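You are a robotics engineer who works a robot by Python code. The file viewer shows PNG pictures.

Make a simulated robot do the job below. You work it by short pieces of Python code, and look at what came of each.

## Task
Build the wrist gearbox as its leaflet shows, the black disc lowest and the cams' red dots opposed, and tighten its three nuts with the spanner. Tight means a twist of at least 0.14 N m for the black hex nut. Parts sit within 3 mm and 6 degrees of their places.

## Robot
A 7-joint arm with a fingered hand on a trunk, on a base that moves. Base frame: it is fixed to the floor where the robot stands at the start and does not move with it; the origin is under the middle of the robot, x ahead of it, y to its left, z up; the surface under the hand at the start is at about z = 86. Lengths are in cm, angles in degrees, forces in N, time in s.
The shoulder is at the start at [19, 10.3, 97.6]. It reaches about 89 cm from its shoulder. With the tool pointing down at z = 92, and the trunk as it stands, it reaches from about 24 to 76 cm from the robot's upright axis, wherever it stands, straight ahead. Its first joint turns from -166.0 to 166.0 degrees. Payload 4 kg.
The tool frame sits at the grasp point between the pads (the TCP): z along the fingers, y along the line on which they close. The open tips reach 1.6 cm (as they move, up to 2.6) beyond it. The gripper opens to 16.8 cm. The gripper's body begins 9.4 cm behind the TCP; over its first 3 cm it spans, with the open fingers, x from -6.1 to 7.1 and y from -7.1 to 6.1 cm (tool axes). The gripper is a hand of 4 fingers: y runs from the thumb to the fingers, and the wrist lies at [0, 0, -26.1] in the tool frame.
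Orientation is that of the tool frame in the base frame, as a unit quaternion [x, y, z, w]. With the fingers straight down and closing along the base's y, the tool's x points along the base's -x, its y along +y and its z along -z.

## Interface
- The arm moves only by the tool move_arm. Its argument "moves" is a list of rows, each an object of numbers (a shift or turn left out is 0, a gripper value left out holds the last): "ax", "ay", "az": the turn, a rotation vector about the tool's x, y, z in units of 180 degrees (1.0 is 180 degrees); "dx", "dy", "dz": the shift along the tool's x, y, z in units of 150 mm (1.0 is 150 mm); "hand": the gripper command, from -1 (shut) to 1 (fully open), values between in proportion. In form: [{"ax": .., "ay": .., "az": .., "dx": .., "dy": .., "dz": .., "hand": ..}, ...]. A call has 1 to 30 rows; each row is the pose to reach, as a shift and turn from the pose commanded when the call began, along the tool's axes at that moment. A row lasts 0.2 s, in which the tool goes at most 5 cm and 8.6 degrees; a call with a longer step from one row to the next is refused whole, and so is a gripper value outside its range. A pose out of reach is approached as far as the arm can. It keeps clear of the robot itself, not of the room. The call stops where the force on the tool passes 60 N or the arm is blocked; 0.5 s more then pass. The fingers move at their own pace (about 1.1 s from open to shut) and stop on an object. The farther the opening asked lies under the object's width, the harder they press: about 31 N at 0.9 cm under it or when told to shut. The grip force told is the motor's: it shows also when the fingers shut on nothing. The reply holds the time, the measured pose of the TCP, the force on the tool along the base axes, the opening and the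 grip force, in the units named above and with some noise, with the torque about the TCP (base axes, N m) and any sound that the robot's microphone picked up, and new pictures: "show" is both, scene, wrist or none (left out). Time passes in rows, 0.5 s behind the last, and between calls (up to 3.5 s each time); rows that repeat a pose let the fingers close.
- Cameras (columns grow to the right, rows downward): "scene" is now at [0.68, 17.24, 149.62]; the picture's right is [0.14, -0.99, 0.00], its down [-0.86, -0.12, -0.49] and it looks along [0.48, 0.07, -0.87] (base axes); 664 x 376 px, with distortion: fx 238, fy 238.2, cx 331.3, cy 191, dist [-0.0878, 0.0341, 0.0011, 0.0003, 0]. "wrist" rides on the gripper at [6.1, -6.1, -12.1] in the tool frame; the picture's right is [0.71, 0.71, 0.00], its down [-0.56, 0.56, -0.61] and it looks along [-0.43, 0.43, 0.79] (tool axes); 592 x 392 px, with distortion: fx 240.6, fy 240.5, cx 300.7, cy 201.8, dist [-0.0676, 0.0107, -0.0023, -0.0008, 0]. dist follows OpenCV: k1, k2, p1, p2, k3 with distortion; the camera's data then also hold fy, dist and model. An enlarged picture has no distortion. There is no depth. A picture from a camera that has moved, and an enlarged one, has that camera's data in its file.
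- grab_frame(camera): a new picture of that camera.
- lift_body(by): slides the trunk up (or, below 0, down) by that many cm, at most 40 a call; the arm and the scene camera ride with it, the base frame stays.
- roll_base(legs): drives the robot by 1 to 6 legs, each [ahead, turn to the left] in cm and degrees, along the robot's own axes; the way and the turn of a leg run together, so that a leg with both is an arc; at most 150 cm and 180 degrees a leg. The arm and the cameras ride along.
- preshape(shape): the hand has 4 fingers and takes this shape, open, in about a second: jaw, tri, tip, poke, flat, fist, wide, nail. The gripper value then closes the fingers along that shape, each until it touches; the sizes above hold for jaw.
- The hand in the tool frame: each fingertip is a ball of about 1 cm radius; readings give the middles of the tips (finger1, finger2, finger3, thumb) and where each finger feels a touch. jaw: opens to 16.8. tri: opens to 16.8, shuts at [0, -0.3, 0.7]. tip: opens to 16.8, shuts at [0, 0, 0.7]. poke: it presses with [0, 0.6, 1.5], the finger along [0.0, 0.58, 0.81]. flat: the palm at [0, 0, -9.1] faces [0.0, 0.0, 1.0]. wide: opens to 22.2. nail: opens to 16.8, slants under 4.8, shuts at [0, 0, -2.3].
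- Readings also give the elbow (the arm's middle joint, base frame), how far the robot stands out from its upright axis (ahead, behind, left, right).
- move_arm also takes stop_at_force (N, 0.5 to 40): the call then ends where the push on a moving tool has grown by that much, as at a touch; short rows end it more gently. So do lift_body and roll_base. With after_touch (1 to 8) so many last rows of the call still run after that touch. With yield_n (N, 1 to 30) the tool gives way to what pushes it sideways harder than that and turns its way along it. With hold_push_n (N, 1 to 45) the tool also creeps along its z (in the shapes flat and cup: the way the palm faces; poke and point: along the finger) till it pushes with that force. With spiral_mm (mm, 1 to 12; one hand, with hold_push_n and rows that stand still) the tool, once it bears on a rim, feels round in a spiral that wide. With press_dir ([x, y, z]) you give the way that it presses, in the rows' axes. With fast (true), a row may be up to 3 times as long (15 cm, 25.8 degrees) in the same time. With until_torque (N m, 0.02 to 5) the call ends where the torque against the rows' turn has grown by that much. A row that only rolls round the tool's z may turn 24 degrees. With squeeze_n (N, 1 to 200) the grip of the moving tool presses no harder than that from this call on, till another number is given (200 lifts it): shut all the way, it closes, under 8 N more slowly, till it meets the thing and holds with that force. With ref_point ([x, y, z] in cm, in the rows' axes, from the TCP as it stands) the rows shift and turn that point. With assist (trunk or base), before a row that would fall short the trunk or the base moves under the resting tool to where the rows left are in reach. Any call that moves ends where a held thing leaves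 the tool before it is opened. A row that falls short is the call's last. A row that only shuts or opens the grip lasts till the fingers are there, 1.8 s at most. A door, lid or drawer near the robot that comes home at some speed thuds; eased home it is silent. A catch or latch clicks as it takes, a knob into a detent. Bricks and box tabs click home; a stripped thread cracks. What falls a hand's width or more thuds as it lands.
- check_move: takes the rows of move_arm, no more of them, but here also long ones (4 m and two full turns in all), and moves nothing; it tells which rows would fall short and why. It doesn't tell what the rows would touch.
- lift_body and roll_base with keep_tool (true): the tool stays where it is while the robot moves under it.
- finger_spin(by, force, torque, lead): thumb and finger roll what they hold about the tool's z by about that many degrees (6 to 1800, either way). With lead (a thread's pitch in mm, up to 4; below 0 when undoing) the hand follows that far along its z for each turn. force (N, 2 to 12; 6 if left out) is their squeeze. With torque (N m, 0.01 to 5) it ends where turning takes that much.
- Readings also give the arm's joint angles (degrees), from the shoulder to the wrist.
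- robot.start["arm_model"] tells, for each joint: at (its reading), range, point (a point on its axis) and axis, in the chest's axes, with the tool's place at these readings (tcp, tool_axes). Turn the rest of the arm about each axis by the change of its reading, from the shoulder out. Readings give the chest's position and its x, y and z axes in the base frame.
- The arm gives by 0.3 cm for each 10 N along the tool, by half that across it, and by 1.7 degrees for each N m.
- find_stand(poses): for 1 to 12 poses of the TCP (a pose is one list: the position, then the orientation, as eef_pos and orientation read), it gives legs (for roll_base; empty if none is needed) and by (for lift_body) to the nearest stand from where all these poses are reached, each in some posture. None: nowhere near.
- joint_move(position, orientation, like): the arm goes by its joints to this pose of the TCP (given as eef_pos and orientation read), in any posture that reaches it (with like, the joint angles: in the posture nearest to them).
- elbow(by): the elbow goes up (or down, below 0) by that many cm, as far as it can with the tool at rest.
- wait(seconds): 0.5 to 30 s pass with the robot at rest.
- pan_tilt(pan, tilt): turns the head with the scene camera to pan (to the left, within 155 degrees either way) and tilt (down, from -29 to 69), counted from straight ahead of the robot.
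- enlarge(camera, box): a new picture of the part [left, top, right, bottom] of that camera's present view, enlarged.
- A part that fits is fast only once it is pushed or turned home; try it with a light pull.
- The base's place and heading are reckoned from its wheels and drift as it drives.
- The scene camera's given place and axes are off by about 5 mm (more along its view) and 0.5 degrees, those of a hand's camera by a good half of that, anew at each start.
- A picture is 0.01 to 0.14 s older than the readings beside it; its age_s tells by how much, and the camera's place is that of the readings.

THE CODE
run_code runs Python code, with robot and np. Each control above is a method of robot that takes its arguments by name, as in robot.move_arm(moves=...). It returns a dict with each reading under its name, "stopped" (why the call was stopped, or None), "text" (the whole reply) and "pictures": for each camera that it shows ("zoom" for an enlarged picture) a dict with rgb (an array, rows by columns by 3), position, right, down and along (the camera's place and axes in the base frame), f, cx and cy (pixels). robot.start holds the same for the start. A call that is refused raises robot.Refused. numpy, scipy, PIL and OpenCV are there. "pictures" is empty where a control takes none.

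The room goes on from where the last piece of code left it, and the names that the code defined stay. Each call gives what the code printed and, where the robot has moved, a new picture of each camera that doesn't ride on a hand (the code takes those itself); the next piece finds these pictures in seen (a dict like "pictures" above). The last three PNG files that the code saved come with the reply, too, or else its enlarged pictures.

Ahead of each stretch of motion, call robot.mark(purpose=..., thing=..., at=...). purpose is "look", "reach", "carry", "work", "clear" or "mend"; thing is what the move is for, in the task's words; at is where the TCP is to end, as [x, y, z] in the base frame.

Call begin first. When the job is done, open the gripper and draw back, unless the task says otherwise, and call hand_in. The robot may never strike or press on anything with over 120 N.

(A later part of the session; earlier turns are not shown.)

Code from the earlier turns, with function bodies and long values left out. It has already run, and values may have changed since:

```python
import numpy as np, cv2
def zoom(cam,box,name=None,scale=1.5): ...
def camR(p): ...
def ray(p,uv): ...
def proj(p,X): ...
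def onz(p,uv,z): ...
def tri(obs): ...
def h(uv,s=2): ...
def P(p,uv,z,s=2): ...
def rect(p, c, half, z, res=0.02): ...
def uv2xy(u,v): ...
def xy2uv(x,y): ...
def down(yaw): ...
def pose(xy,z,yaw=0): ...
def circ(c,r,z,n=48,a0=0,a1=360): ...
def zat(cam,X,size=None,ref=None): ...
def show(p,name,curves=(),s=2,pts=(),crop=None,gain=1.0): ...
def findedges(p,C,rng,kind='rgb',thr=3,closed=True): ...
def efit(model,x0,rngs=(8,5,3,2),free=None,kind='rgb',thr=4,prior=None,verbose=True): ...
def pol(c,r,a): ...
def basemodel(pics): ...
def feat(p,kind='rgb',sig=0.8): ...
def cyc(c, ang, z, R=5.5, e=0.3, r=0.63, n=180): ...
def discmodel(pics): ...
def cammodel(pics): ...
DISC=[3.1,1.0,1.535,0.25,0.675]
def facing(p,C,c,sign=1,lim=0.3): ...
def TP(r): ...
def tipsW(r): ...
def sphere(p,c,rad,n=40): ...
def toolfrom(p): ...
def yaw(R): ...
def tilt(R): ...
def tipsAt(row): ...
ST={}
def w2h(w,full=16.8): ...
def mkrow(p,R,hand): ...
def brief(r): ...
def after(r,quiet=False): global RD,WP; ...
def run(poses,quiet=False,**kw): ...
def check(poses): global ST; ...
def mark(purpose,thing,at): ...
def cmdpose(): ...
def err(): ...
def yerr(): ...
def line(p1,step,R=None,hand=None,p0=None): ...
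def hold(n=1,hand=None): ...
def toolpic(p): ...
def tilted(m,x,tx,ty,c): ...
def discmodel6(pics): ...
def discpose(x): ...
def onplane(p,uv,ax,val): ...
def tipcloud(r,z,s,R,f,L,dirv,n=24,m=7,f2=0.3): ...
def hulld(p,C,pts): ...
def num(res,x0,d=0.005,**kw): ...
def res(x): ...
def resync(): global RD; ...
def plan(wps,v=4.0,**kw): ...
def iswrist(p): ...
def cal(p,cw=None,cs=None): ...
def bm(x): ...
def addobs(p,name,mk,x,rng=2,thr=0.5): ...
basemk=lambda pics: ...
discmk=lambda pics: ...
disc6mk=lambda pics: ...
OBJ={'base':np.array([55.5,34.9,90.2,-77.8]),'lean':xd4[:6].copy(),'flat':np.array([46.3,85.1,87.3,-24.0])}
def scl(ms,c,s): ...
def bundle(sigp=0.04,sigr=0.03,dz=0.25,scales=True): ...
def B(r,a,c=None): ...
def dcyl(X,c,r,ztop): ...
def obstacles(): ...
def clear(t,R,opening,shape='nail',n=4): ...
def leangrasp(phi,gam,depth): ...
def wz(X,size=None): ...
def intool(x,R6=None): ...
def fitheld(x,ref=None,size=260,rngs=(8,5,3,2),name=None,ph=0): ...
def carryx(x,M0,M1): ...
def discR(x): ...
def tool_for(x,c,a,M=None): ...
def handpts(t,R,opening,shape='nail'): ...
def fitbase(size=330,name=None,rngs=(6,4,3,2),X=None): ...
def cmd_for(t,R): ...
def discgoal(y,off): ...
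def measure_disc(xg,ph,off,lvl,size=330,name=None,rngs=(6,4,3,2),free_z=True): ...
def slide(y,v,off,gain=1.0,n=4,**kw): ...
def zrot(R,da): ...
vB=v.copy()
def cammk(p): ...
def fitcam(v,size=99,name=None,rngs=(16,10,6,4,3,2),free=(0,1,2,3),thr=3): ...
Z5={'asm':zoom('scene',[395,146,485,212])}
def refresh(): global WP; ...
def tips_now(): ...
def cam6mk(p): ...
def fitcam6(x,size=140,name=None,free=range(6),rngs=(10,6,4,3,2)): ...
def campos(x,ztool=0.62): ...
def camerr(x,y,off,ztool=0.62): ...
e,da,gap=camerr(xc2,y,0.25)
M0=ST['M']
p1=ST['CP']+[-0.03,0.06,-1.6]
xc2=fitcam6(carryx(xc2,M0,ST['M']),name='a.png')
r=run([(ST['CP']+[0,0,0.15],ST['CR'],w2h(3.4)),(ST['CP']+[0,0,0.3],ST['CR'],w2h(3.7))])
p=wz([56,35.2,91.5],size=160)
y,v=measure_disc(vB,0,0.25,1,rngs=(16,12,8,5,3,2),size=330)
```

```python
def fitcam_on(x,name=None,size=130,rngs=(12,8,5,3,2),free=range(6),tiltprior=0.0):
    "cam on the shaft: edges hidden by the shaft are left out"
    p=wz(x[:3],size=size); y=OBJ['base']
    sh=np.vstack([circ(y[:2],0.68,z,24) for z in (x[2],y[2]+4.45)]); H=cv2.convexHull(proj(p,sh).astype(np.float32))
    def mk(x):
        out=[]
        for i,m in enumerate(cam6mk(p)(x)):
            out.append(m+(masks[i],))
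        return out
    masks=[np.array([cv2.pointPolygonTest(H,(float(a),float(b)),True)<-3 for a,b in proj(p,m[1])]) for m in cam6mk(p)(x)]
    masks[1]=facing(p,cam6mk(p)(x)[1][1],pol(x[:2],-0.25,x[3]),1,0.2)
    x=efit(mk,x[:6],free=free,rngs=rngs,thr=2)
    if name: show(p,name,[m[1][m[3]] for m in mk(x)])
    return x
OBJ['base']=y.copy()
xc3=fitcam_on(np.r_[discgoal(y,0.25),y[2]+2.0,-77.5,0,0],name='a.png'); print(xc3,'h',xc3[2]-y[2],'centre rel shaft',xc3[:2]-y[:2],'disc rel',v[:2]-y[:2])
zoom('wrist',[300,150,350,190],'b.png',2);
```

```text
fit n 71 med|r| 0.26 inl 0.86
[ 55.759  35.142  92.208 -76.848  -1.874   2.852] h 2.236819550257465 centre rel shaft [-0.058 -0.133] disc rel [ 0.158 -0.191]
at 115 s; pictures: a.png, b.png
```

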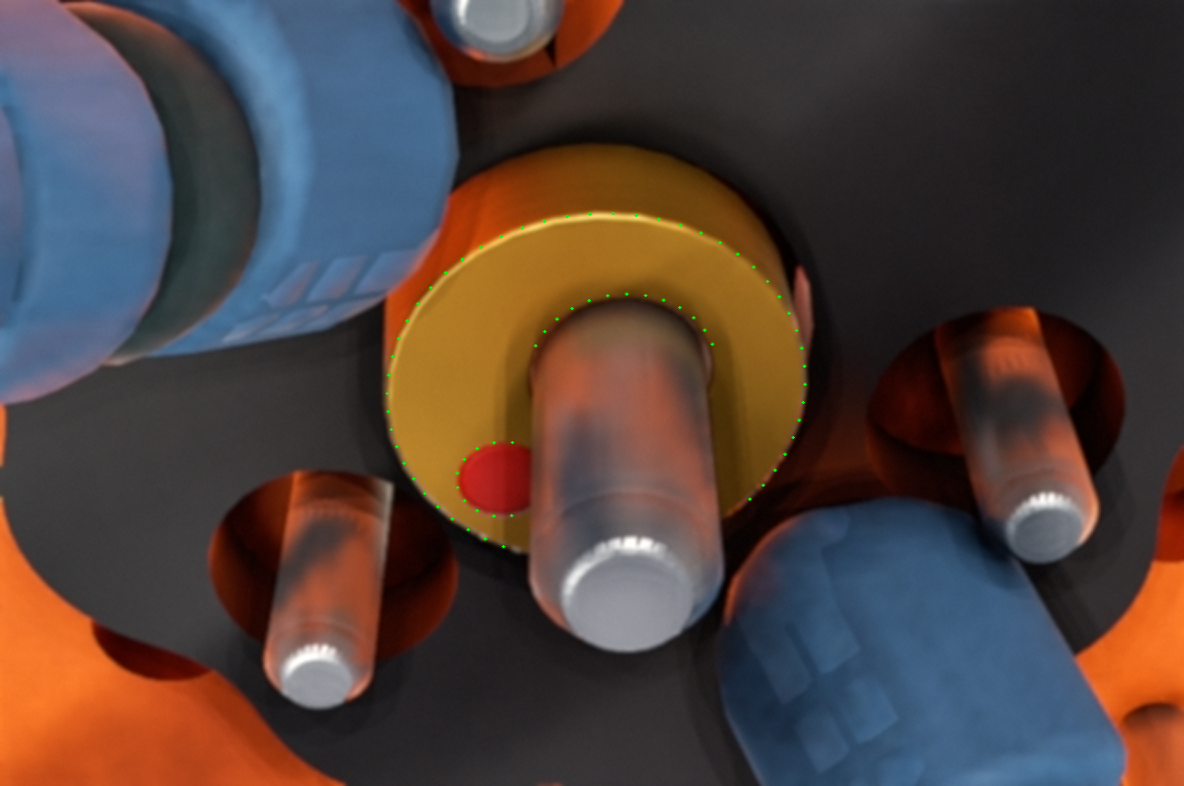

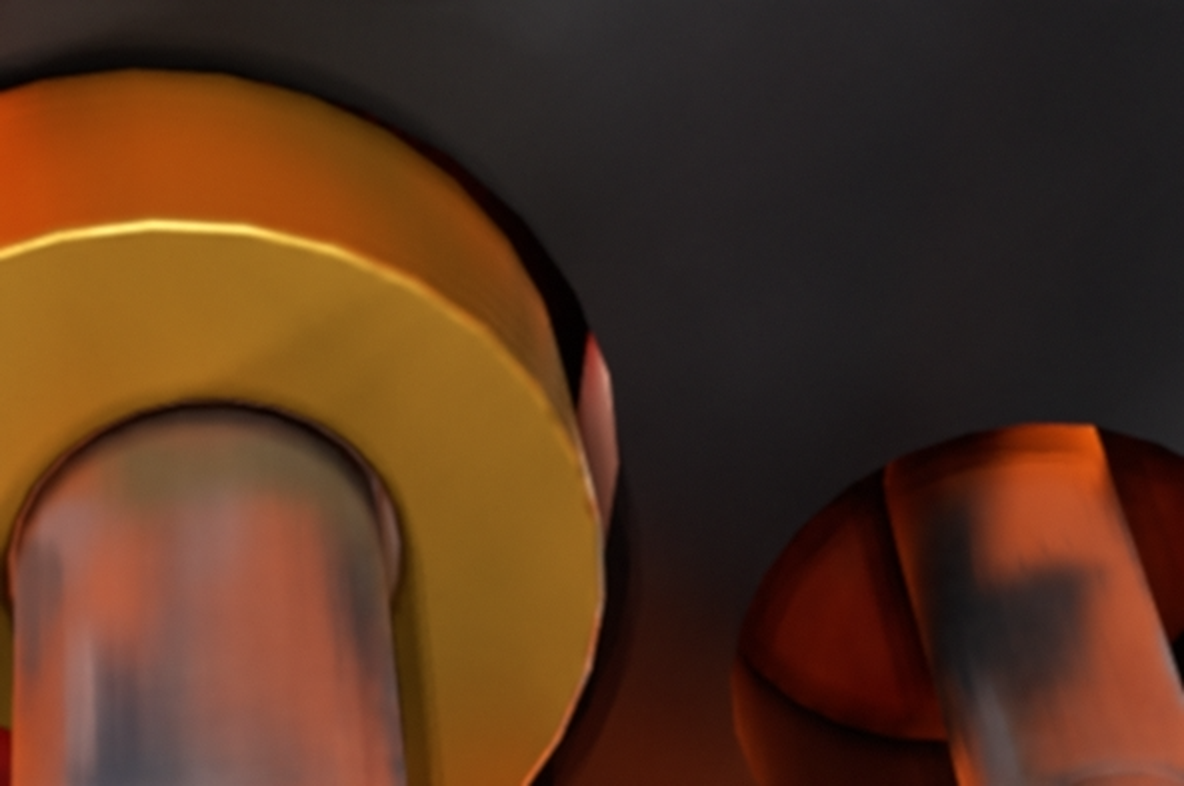

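```python
mark('work','cam',[55.87,35.05,92.75])
g=discgoal(y,0.2); t,R=ST['M']; d=np.r_[g-t[:2],0]-R.apply([0,0.05,0])*[1,1,0]
p1=ST['CP']+[0,0,1.05]; p2=p1+d
r=run([(ST['CP']+[0,0,0.6],ST['CR'],None),(p1,ST['CR'],w2h(3.3)),(p2,ST['CR'],w2h(2.3)),(p2,ST['CR'],w2h(1.6))]); print(r['fingertips'])
r=run(line(p2-[0,0,1.3],0.1),stop_at_force=10); print(r['fingertips'])
y,v=measure_disc(vB,0,0.25,1,rngs=(16,12,8,5,3,2),size=330); print(ST['M'][0][2]-y[2])
show(wz([56,35.2,91.5],size=160),'a.png');
```

```text
t 117.3 stop: None | tcp [55.919 35.194 94.07 ] yaw -77.16 tilt [0.125 0.077] err [-0.061 -0.136  0.01 ] trunk [-54.0, 5.0]
    {'ft_force': [0.2, 0.3, 0.5], 'ft_torque': [-0.01, 0.02, -0.01], 'grip_width': 1.84, 'finger_force': 4.1, 'joint angles': [-6.5, 35.2, -14.1, 135.1, -0.4, 59.0, -26.5], "joints allow a turn about the tool's z of": [210.0, -170.0], 'stops so far': '2, the hardest at 103 N'}
[[11.98, -0.01, -0.86], [0.03, 1.37, 0.36], [-11.96, 0.02, -0.87], [-0.03, -1.68, 0.48]]
t 119.0 stop: stopped in row 7: the held thing left the tool; the commanded pose is now the measured one | tcp [55.966 35.063 93.532] yaw -77.13 tilt [0.048 0.049] err [-0.014 -0.267  0.772] trunk [-54.0, 5.0]
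    {'ft_force': [-0.3, 0.6, 0.8], 'ft_torque': [-0.04, 0.0, -0.02], 'grip_width': 1.63, 'finger_force': 0.0, 'touch': [None, None, None, [0.0, -1.6, 1.63]], 'joint angles': [-6.3, 35.2, -13.5, 135.7, -0.3, 57.7, -26.6], "joints allow a turn about the tool's z of": [210.0, -170.0], 'stops so far': '2, the hardest at 103 N', 'stopped in row 7': 'the held thing left the tool; the commanded pose is now the measured one'}
   resync cmd [56.006 35.233 93.53 ] yaw -77.10 tilt [0.052 0.178] meas-cmd [-0.04  -0.17   0.002]
[[12.44, 0.03, -1.32], [-0.02, 1.64, 0.64], [-12.42, -0.02, -1.21], [0.03, -1.71, 0.6]]
base [ 55.932  35.283  90.046 -77.923] disc [ 56.088  35.092  91.098 -76.896] | off goal [0.104 0.054] |e| 0.117 ang 1.03 h 1.052
3.4863898219845026
at 119 s; pictures: scene, a.png
```

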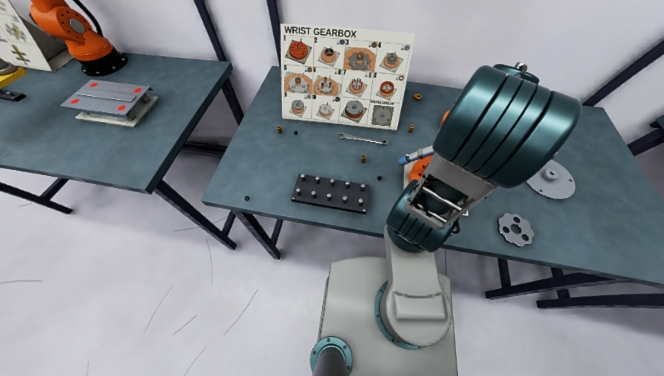

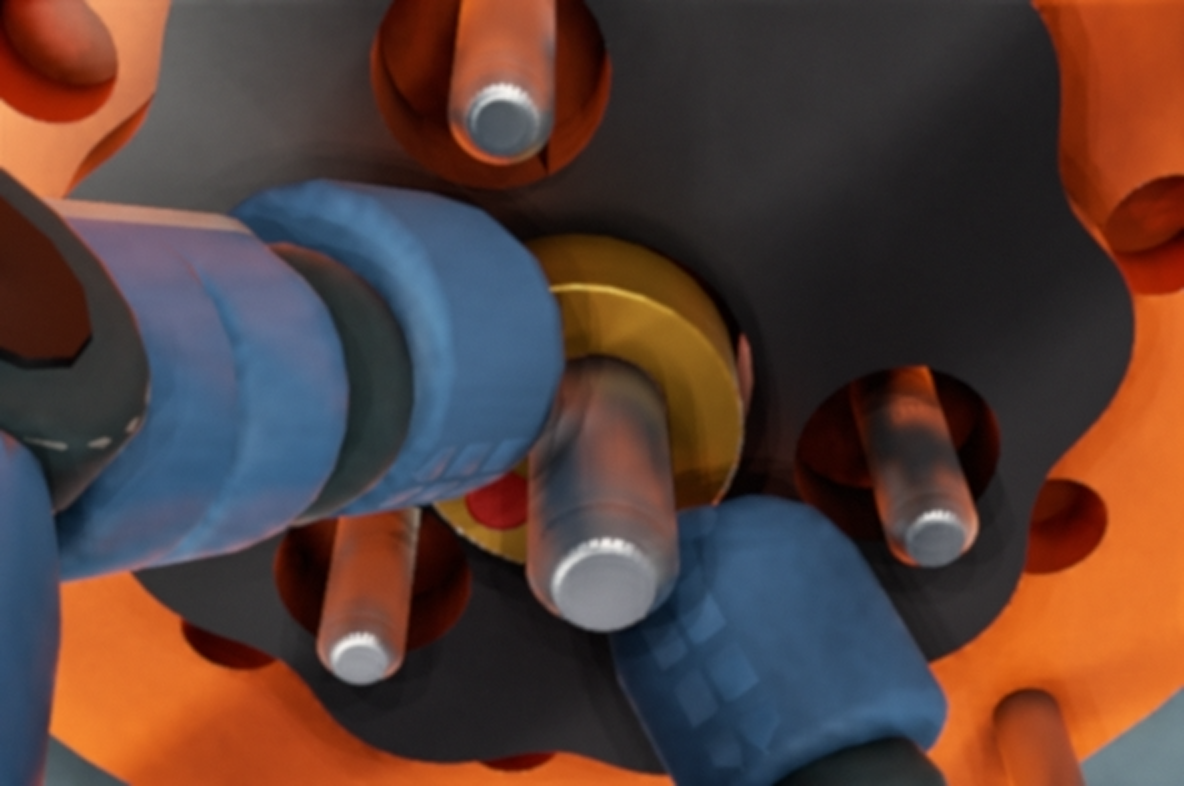

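```python
OBJ['base']=y.copy()
r=run(line(ST['CP']-[0,0,0.8],0.08),stop_at_force=10); print(r['fingertips'])
y,v=measure_disc(vB,0,0.25,1,rngs=(16,12,8,5,3,2),size=330); print(ST['M'][0][2]-y[2])
show(wz([56,35.2,91.5],size=160),'a.png');
```

```text
t 121.0 stop: stopped in row 7: the force on the tool changed by as much as was asked; the commanded pose now lies on the row's line, as far along as the tool got | tcp [55.91  35.069 93.52 ] yaw -77.12 tilt [0.018 0.03 ] err [-0.096 -0.164  0.789] trunk [-54.0, 5.0]
    {'ft_force': [0.2, 1.0, 2.6], 'ft_torque': [-0.02, 0.0, -0.01], 'grip_width': 1.44, 'finger_force': 0.1, 'touch': [None, [-0.04, 1.5, 1.55], None, [-0.01, -1.53, 1.47]], 'joint angles': [-6.3, 35.1, -13.6, 135.8, -0.3, 57.7, -26.7], "joints allow a turn about the tool's z of": [210.0, -170.0], 'stops so far': '2, the hardest at 103 N', 'stopped in row 7': "the force on the tool changed by as much as was asked; the commanded pose now lies on the row's line, as far along as the tool got"}
   resync cmd [55.983 35.225 93.443] yaw -77.10 tilt [0.052 0.178] meas-cmd [-0.073 -0.156  0.077]
[[12.44, 0.03, -1.32], [0.04, 1.81, 0.72], [-12.42, -0.02, -1.21], [-0.04, -1.79, 0.79]]
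base [ 55.93   35.287  90.043 -77.924] disc [ 56.086  35.098  91.1   -76.847] | off goal [0.104 0.056] |e| 0.118 ang 1.08 h 1.057
3.476923800615083
at 121 s; pictures: scene, a.png
```

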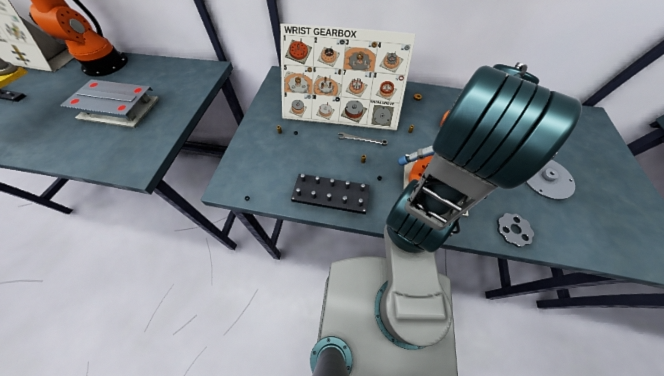

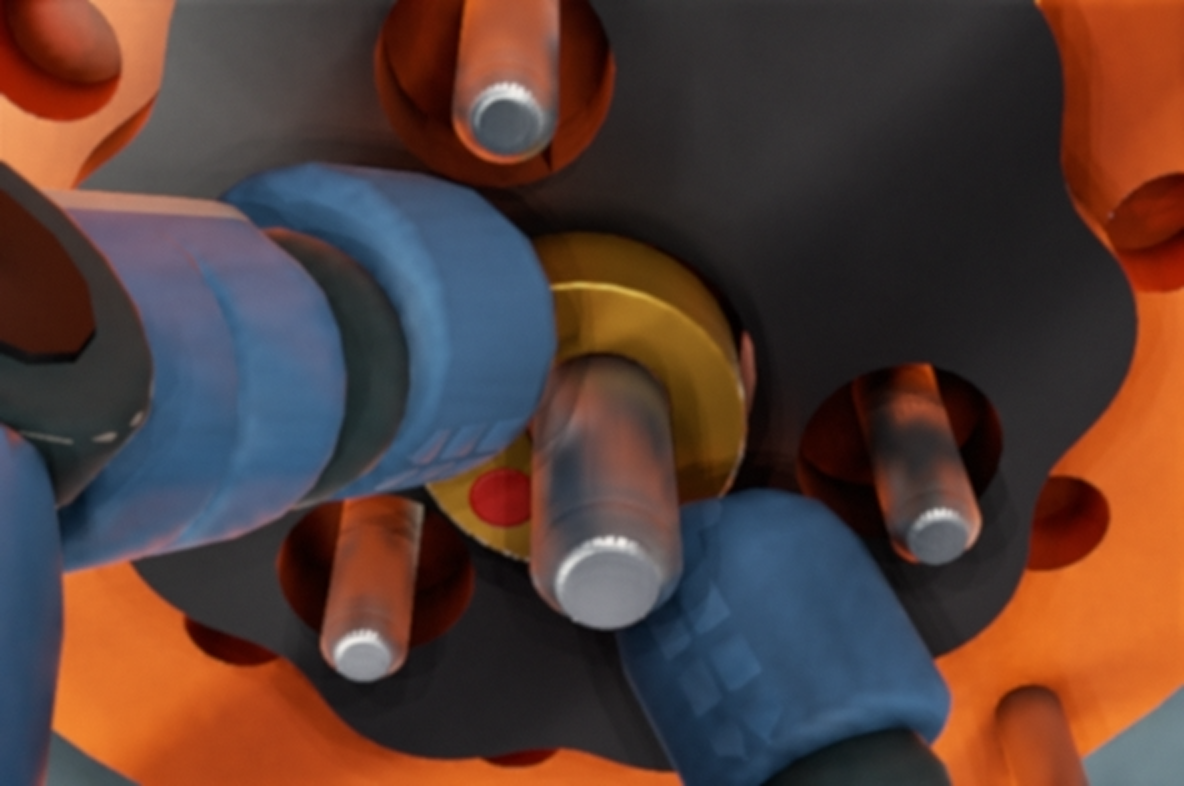

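```python
OBJ['base']=y.copy(); e=discgoal(y,0.25)-v[:2]; u=np.r_[e/np.linalg.norm(e),0]; ang=np.degrees(np.arctan2(-u[1],-u[0])); print(ang,ang-y[3])
psi=ang-90; R1=down(psi)
tg=np.r_[v[:2],y[2]+2.3]+u*0.95; tc=tg-[-0.15,-0.12,0.03]
SPARE={1:[(12.55,-1.55),(8.5,-6.2)],-1:[(12.55,-1.55),(8.5,-6.2)]}
c0=ST['CP'].copy(); zt=y[2]+4.9
ps=[(c0+[0,0,0.7],ST['CR'],w2h(2.2)),(np.r_[c0[:2],zt],zrot(ST['CR'],5),w2h(2.6)),(np.r_[c0[:2],zt+0.1],zrot(ST['CR'],11),w2h(3.5)),(np.r_[c0[:2],zt+0.1],R1,w2h(5.0)),
    (np.r_[c0[:2],zt]+u*0.3,R1,w2h(7.5)),(np.r_[c0[:2],zt-0.2]+u*0.6,R1,w2h(9.5)),(np.r_[tc[:2],zt-0.5],R1,w2h(10.2)),(np.r_[tc[:2],zt-1.2],R1,w2h(10.2))]
for q in ps: print(clear(q[0],q[1],(q[2]+1)*8.4,n=2))
print(clear(tg,R1,10.2))
mark('work','black disc',tg)
r=run(ps,squeeze_n=200); print(r['fingertips'])
y,v=measure_disc(vB,0,0.25,1,rngs=(16,12,8,5,3,2),size=330,name='a.png'); print(intool(np.r_[v,0,0]),ST['M'][0][2]-y[2])
```

```text
28.39160186050445 106.3157900673276
[('post1', 0.4), ('post2', 0.45)]
[('post1', 0.89), ('shaft', 0.92)]
[('post1', 0.88), ('shaft', 1.38)]
[('post1', 0.94), ('stud0', 1.44)]
[('stud0', 0.93), ('post1', 1.3)]
[('stud0', 0.61), ('post1', 1.66)]
[('stud0', 0.37), ('post1', 1.72)]
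[('stud0', 0.31), ('post1', 1.46)]
[('stud0', 0.23), ('base', 0.66), ('post1', 1.21), ('stud1', 1.81)]
t 123.1 stop: None | tcp [55.344 34.634 93.705] yaw -61.82 tilt [0.076 0.145] err [-0.057 -0.132 -0.038] trunk [-54.0, 5.0]
    {'ft_force': [-0.1, 0.2, -0.3], 'ft_torque': [-0.01, 0.06, -0.02], 'grip_width': 10.13, 'finger_force': 0.1, 'joint angles': [-3.3, 31.8, -15.8, 137.5, -0.3, 58.3, -41.6], "joints allow a turn about the tool's z of": [220.0, -150.0], 'stops so far': '2, the hardest at 103 N'}
[[12.44, 0.03, -1.32], [0.01, 6.03, 0.67], [-12.42, -0.02, -1.21], [-0.04, -6.05, 0.71]]
base [ 55.927  35.37   90.077 -77.924] disc [ 56.084  35.173  91.127 -76.904] | off goal [0.105 0.048] |e| 0.115 ang 1.02 h 1.050
(array([0.122, 0.901, 2.581]), array([-0.091, -0.136]), np.float64(-164.916617635659)) 3.6280831370477102
at 123 s; pictures: scene, a.png
```

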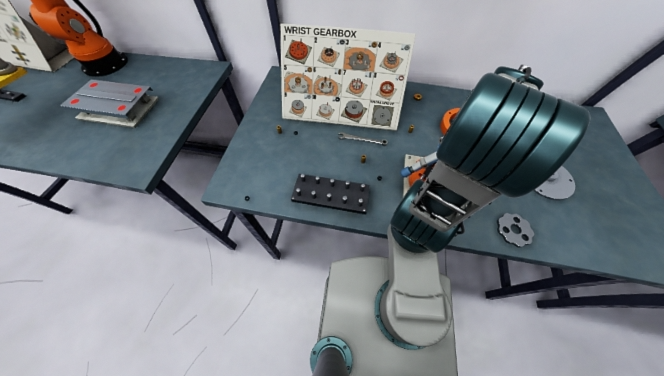

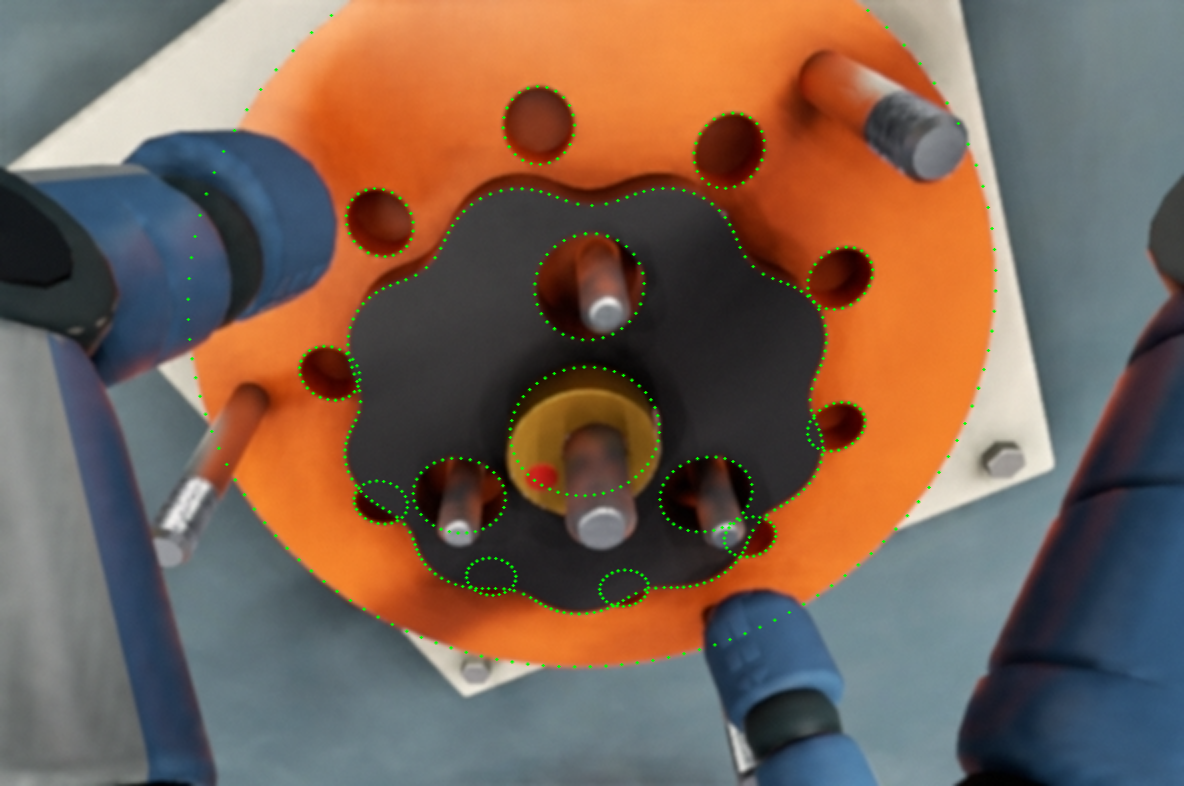

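```python
OBJ['base']=y.copy(); e=discgoal(y,0.25)-v[:2]; u=np.r_[e/np.linalg.norm(e),0]
def camh(y,guess=2.0):
    x=fitcam_on(np.r_[discgoal(y,0.25),y[2]+guess,y[3],0,0],rngs=(30,20,12,8,5,3,2),free=range(4)); return x
p1=ST['CP']+ST['CR'].apply([0.08,0,0])-[0,0,1.42]
r=run(line(p1,0.4)+line(p1+u*0.4,0.1,p0=p1),stop_at_force=14)
y,v=measure_disc(v,0,0.25,1,rngs=(12,8,5,3,2),size=330); print(intool(np.r_[v,0,0])[0],ST['M'][0][2]-y[2])
for i in range(5):
    rem=(discgoal(y,0.25)-v[:2])@u[:2]; gap=max(0,1.28-intool(np.r_[v,0,0])[0][1])
    if rem<0.035: break
    OBJ['base']=y.copy(); st=float(np.clip(gap*0.8+rem*0.5,0.05,0.15))
    r=run(line(ST['CP']+u*st,0.08),quiet=True)
    y,v=measure_disc(v,0,0.25,1,rngs=(8,5,3,2),size=330); print('step',round(st,3),intool(np.r_[v,0,0])[0],r['ft_force'])
show(wz([56,35.2,91.5],size=200),'a.png');
```

```text
t 125.2 stop: None | tcp [55.024 34.744 92.35 ] yaw -61.87 tilt [0.326 0.176] err [0.026 0.073 0.027] trunk [-54.0, 5.0]
    {'ft_force': [0.6, 0.8, 1.7], 'ft_torque': [0.06, -0.12, 0.01], 'grip_width': 10.31, 'finger_force': 0.0, 'touch': [None, [0.01, 6.11, 1.51], None, None], 'joint angles': [-3.1, 31.9, -15.4, 140.0, -0.5, 55.2, -41.8], "joints allow a turn about the tool's z of": [220.0, -150.0], 'stops so far': '2, the hardest at 103 N'}
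base [ 55.929  35.487  90.01  -77.945] disc [ 56.082  35.292  91.058 -76.928] | off goal [0.101 0.05 ] |e| 0.112 ang 1.02 h 1.049
[-0.016  1.183  1.299] 2.3400289984277833
base [ 55.945  35.359  90.077 -77.957] disc [ 56.096  35.163  91.126 -76.934] | off goal [0.099 0.049] |e| 0.111 ang 1.02 h 1.049
step 0.134 [-0.019  1.241  1.319] [1.0, 0.2, 3.7]
base [ 55.87   35.28   89.946 -77.934] disc [ 56.024  35.084  90.993 -76.923] | off goal [0.102 0.048] |e| 0.113 ang 1.01 h 1.047
step 0.086 [-0.018  1.398  1.34 ] [1.5, 1.2, 2.9]
base [ 55.871  35.273  89.943 -77.918] disc [ 56.025  35.075  90.99  -76.936] | off goal [0.101 0.047] |e| 0.112 ang 0.98 h 1.047
step 0.056 [-0.017  1.442  1.338] [1.4, 0.8, 3.4]
base [ 55.871  35.277  89.935 -77.935] disc [ 56.024  35.08   90.98  -76.947] | off goal [0.101 0.047] |e| 0.111 ang 0.99 h 1.045
step 0.056 [-0.015  1.472  1.333] [1.8, 0.8, 1.7]
base [ 55.94   35.368  90.052 -77.879] disc [ 56.085  35.169  91.1   -76.922] | off goal [0.092 0.045] |e| 0.103 ang 0.96 h 1.048
step 0.056 [-0.025  1.497  1.254] [1.8, 1.2, 1.3]
at 128 s; pictures: scene, a.png
```

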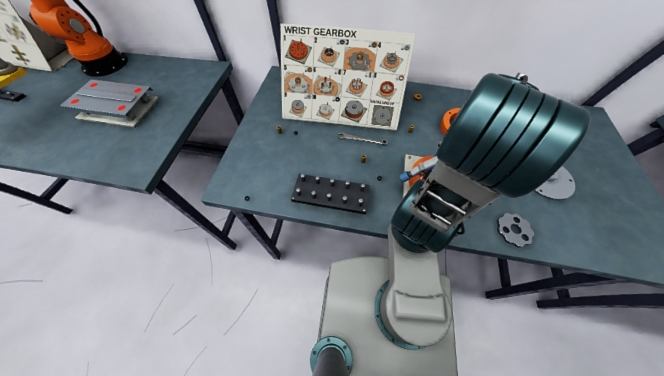

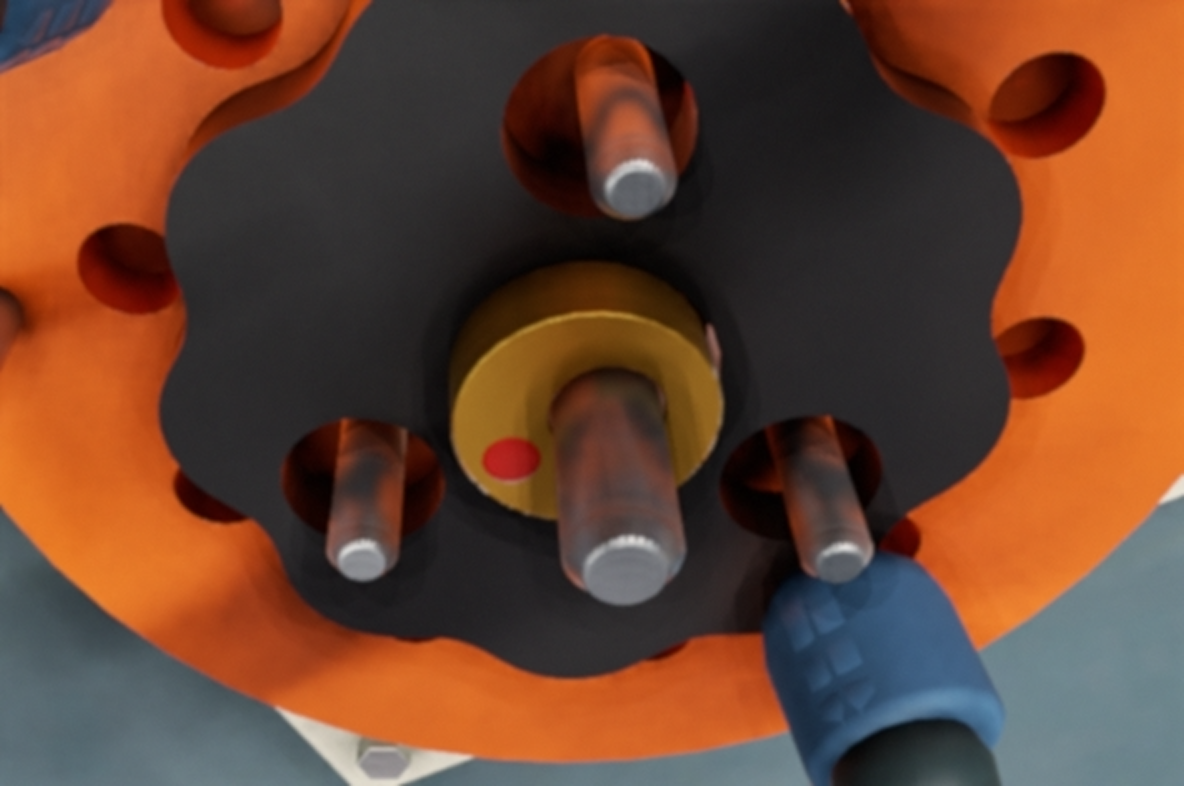

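```python
for i in range(3):
    rem=(discgoal(y,0.25)-v[:2])@u[:2]
    if rem<0.025: break
    OBJ['base']=y.copy(); st=float(np.clip(rem*0.85,0.04,0.1))
    r=run(line(ST['CP']+u*st,0.05),quiet=True)
    y,v=measure_disc(v,0,0.25,1,rngs=(8,5,3,2),size=330); print('step',round(st,3),intool(np.r_[v,0,0])[0],r['ft_force'],r.get('sound'))
show(wz([56,35.2,91.5],size=200),'a.png');
```

```text
base [ 55.863  35.349  90.014 -77.915] disc [ 55.967  35.139  91.06  -77.257] | off goal [0.052 0.035] |e| 0.063 ang 0.66 h 1.046
step 0.087 [0.049 1.57  1.307] [1.3, 0.6, 2.4] None
base [ 55.866  35.346  90.012 -77.906] disc [ 55.972  35.135  91.056 -77.269] | off goal [0.053 0.033] |e| 0.063 ang 0.64 h 1.044
step 0.053 [0.041 1.616 1.269] [1.8, 0.6, 2.6] None
base [ 55.77   35.368  90.054 -77.995] disc [ 55.738  35.105  91.103 -78.054] | off goal [-0.083 -0.019] |e| 0.085 ang -0.06 h 1.050
step 0.053 [0.139 1.594 1.3  ] [1.6, 0.4, 1.2] None
at 130 s; pictures: scene, a.png
```

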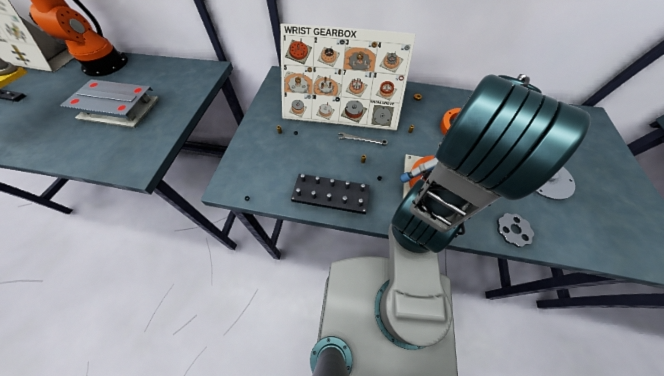

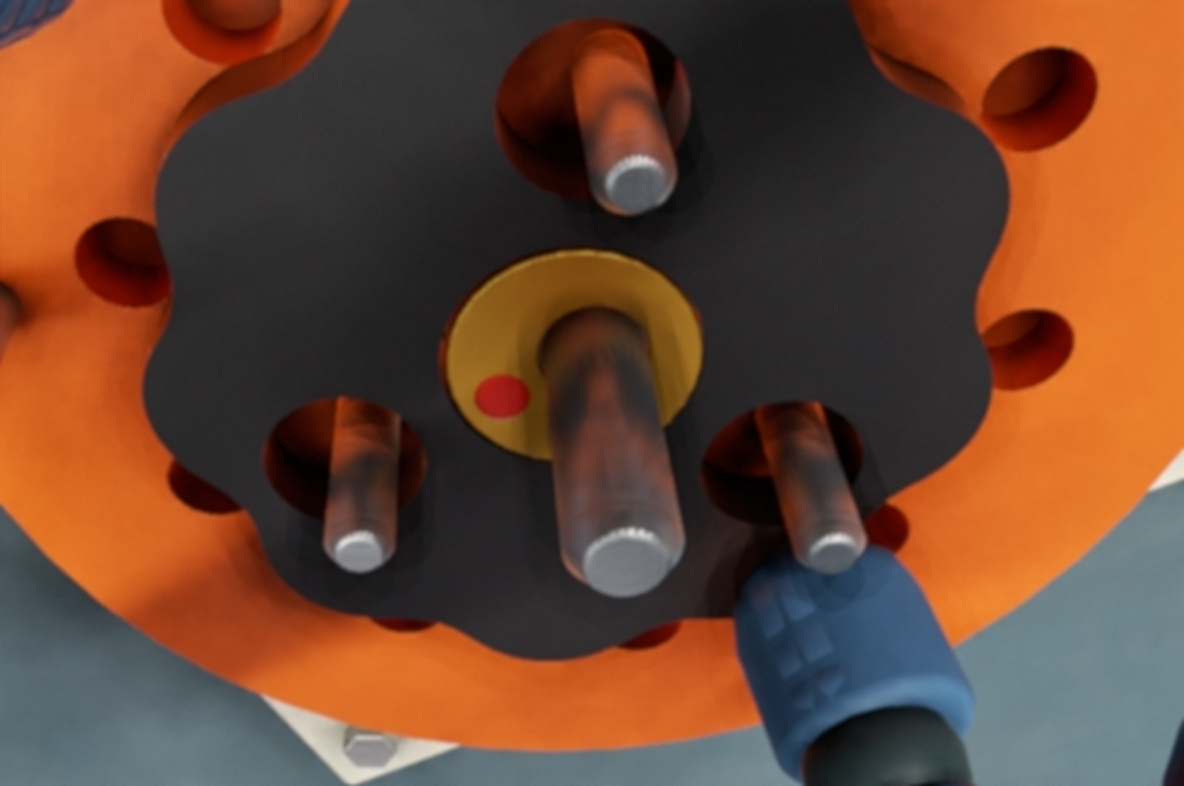

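```python
OBJ['base']=y.copy(); vB=v.copy()
def dotangle(y,zt,name=None,size=130):
    p=wz(np.r_[y[:2],y[2]+zt],size=size); a=p['rgb'].astype(float); m=(a[...,0]>80)&(a[...,1]<0.36*a[...,0])&(a[...,2]<0.42*a[...,0])
    vv,uu=np.nonzero(m); X=onz(p,np.c_[uu,vv],y[2]+zt); rr=np.hypot(*(X[:,:2]-y[:2]).T); k=(rr>0.75)&(rr<1.6)
    c=np.median(X[k,:2],0); k=np.hypot(*(X[:,:2]-c).T)<0.42; c=X[k,:2].mean(0); d=c-y[:2]
    if name: show(p,name,[circ(c,0.33,y[2]+zt)])
    return (np.degrees(np.arctan2(d[1],d[0]))-y[3]+180)%360-180,np.hypot(*d),k.sum()
xc3=fitcam_on(np.r_[discgoal(y,0.25),y[2]+1.02,y[3],0,0],name='a.png',free=(0,1,3)); print(xc3,'ang',xc3[3]-y[3],'centre rel',xc3[:2]-y[:2],'bore rel',pol(xc3[:2],-0.25,xc3[3])-y[:2])
print(dotangle(y,1.02,'b.png'))
```

```text
fit n 78 med|r| 0.57 inl 0.53
[ 55.785  35.114  91.074 -76.245   0.      0.   ] ang 1.7502696308940955 centre rel [ 0.015 -0.254] bore rel [-0.044 -0.011]
(np.float64(-0.33344446539052797), np.float64(1.1968572370477575), np.int64(1123))
at 130 s; pictures: a.png, b.png
```

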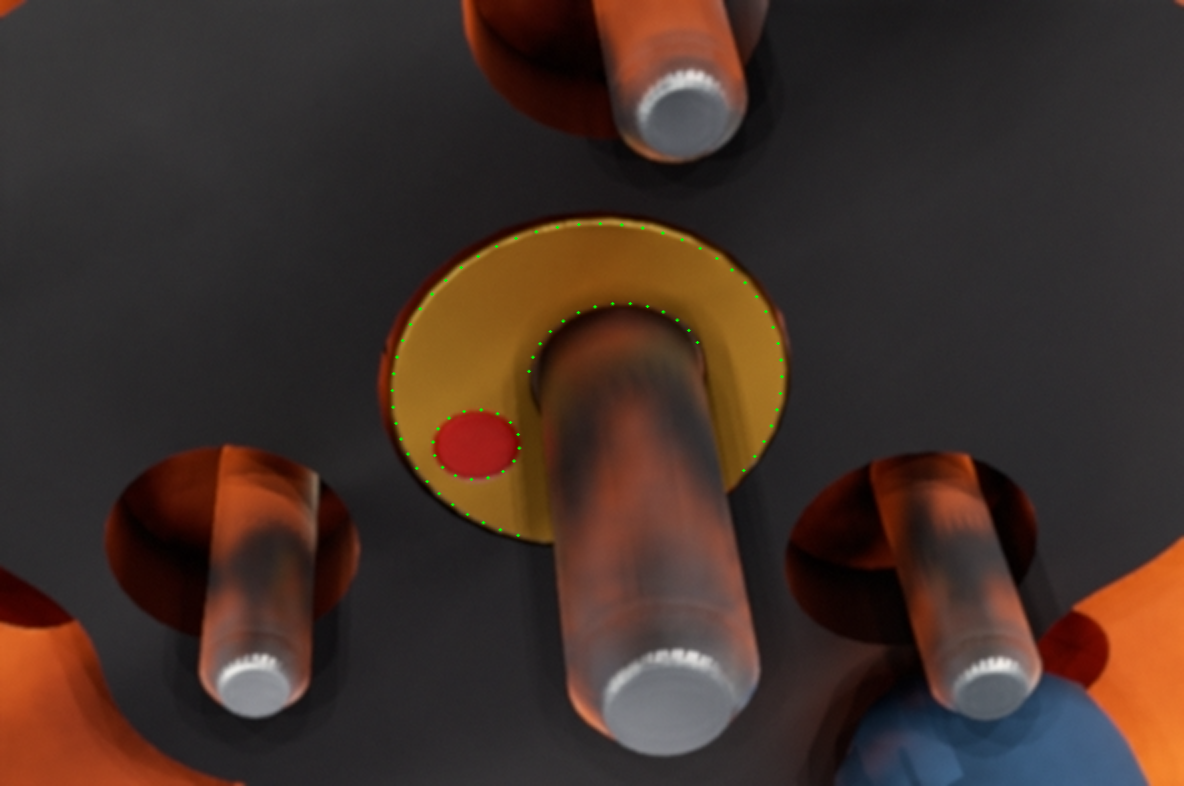

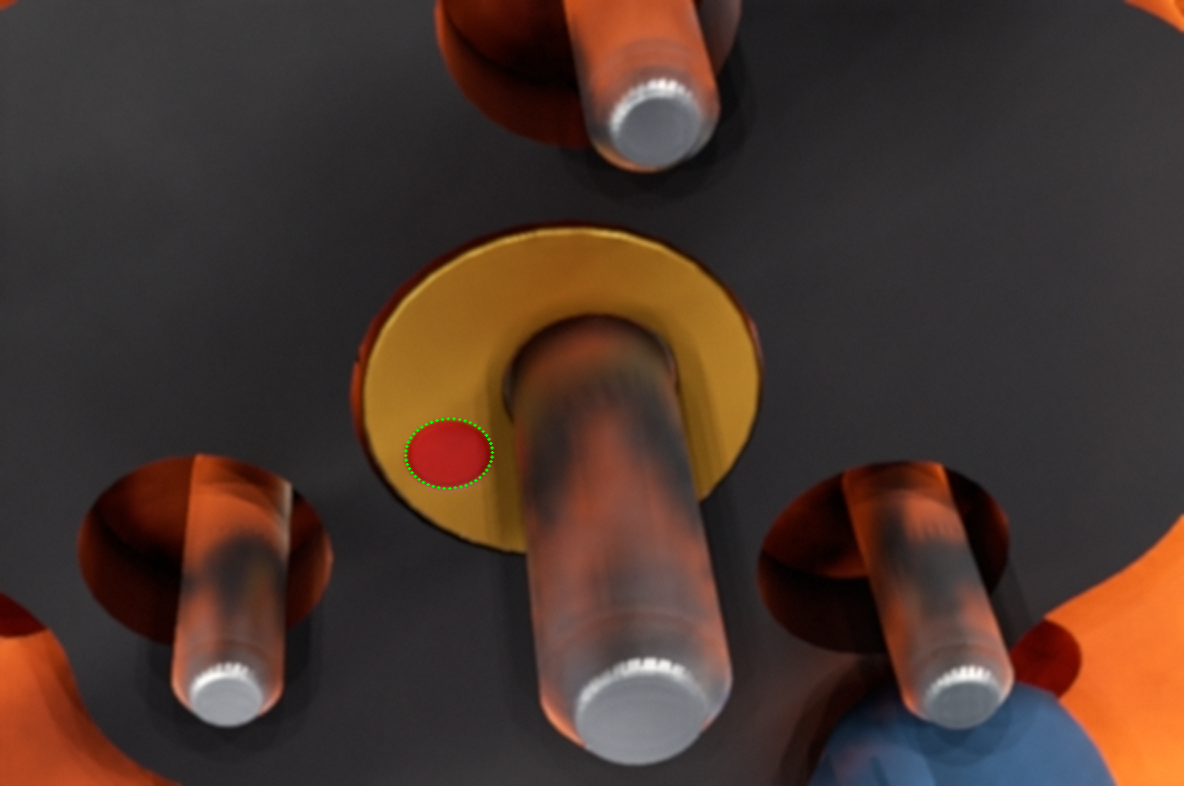

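```python
mark('clear','cam',ST['M'][0]+[0,0,6])
c0=ST['CP'].copy()
r=run(plan([(c0-u*0.25+[0,0,0.7],None,None,0.7),(np.r_[c0[:2]-u[:2]*0.4,98.3],None,None)],v=3,vend=3,blend=0.1),quiet=True)
aG=-122.94; psi=aG+14.3
mark('reach','grey disc',[49.8,10.4,87.7])
ps=plan([([53.5,25,99],down(-78),w2h(13)),([49.8,10.4,93.5],down(psi),w2h(16))],v=4,blend=4); check(ps)
r=run(ps,quiet=True)
r=after(robot.preshape(shape='jaw')); ST['hand']=1.0
refresh()
def fitflat(v,ph,size=230,name=None,rngs=(14,10,6,4,3,2)):
    p=wz(v[:3],size=size); mk=lambda v:discmodel([p])([v[0],v[1],v[2],v[3],ph]+DISC)
    v=efit(mk,v[:4],rngs=rngs,thr=1)
    if name: show(p,name,[m[1] for m in mk(v)])
    return v
vg=fitflat(np.array([49.8,10.4,87.1,aG]),20,name='a.png'); print(vg,intool(np.r_[vg,0,0]))
Z5['asm']=zoom('scene',[395,146,485,212],'b.png',2)
```

```text
9 rows: every row is in reach
t 134.8 stop: None | tcp [49.705 10.294 93.328] yaw -108.67 tilt [ 0.041 -0.115] err [-0.095 -0.106 -0.172] trunk [-54.0, 5.0]
    {'ft_force': [-0.6, 0.9, -0.1], 'ft_torque': [0.02, 0.01, 0.02], 'grip_width': 16.74, 'finger_force': 0.0, 'joint angles': [24.3, 44.5, -6.4, 129.1, 0.0, 57.0, -35.3], 'stops so far': '2, the hardest at 103 N'}
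fit n 324 med|r| 0.30 inl 0.80
[  49.906   10.395   86.885 -122.865] (array([0.171, 0.149, 6.443]), array([ 0.096, -0.075]), np.float64(-165.8050315530901))
at 135 s; pictures: scene, a.png, b.png
```

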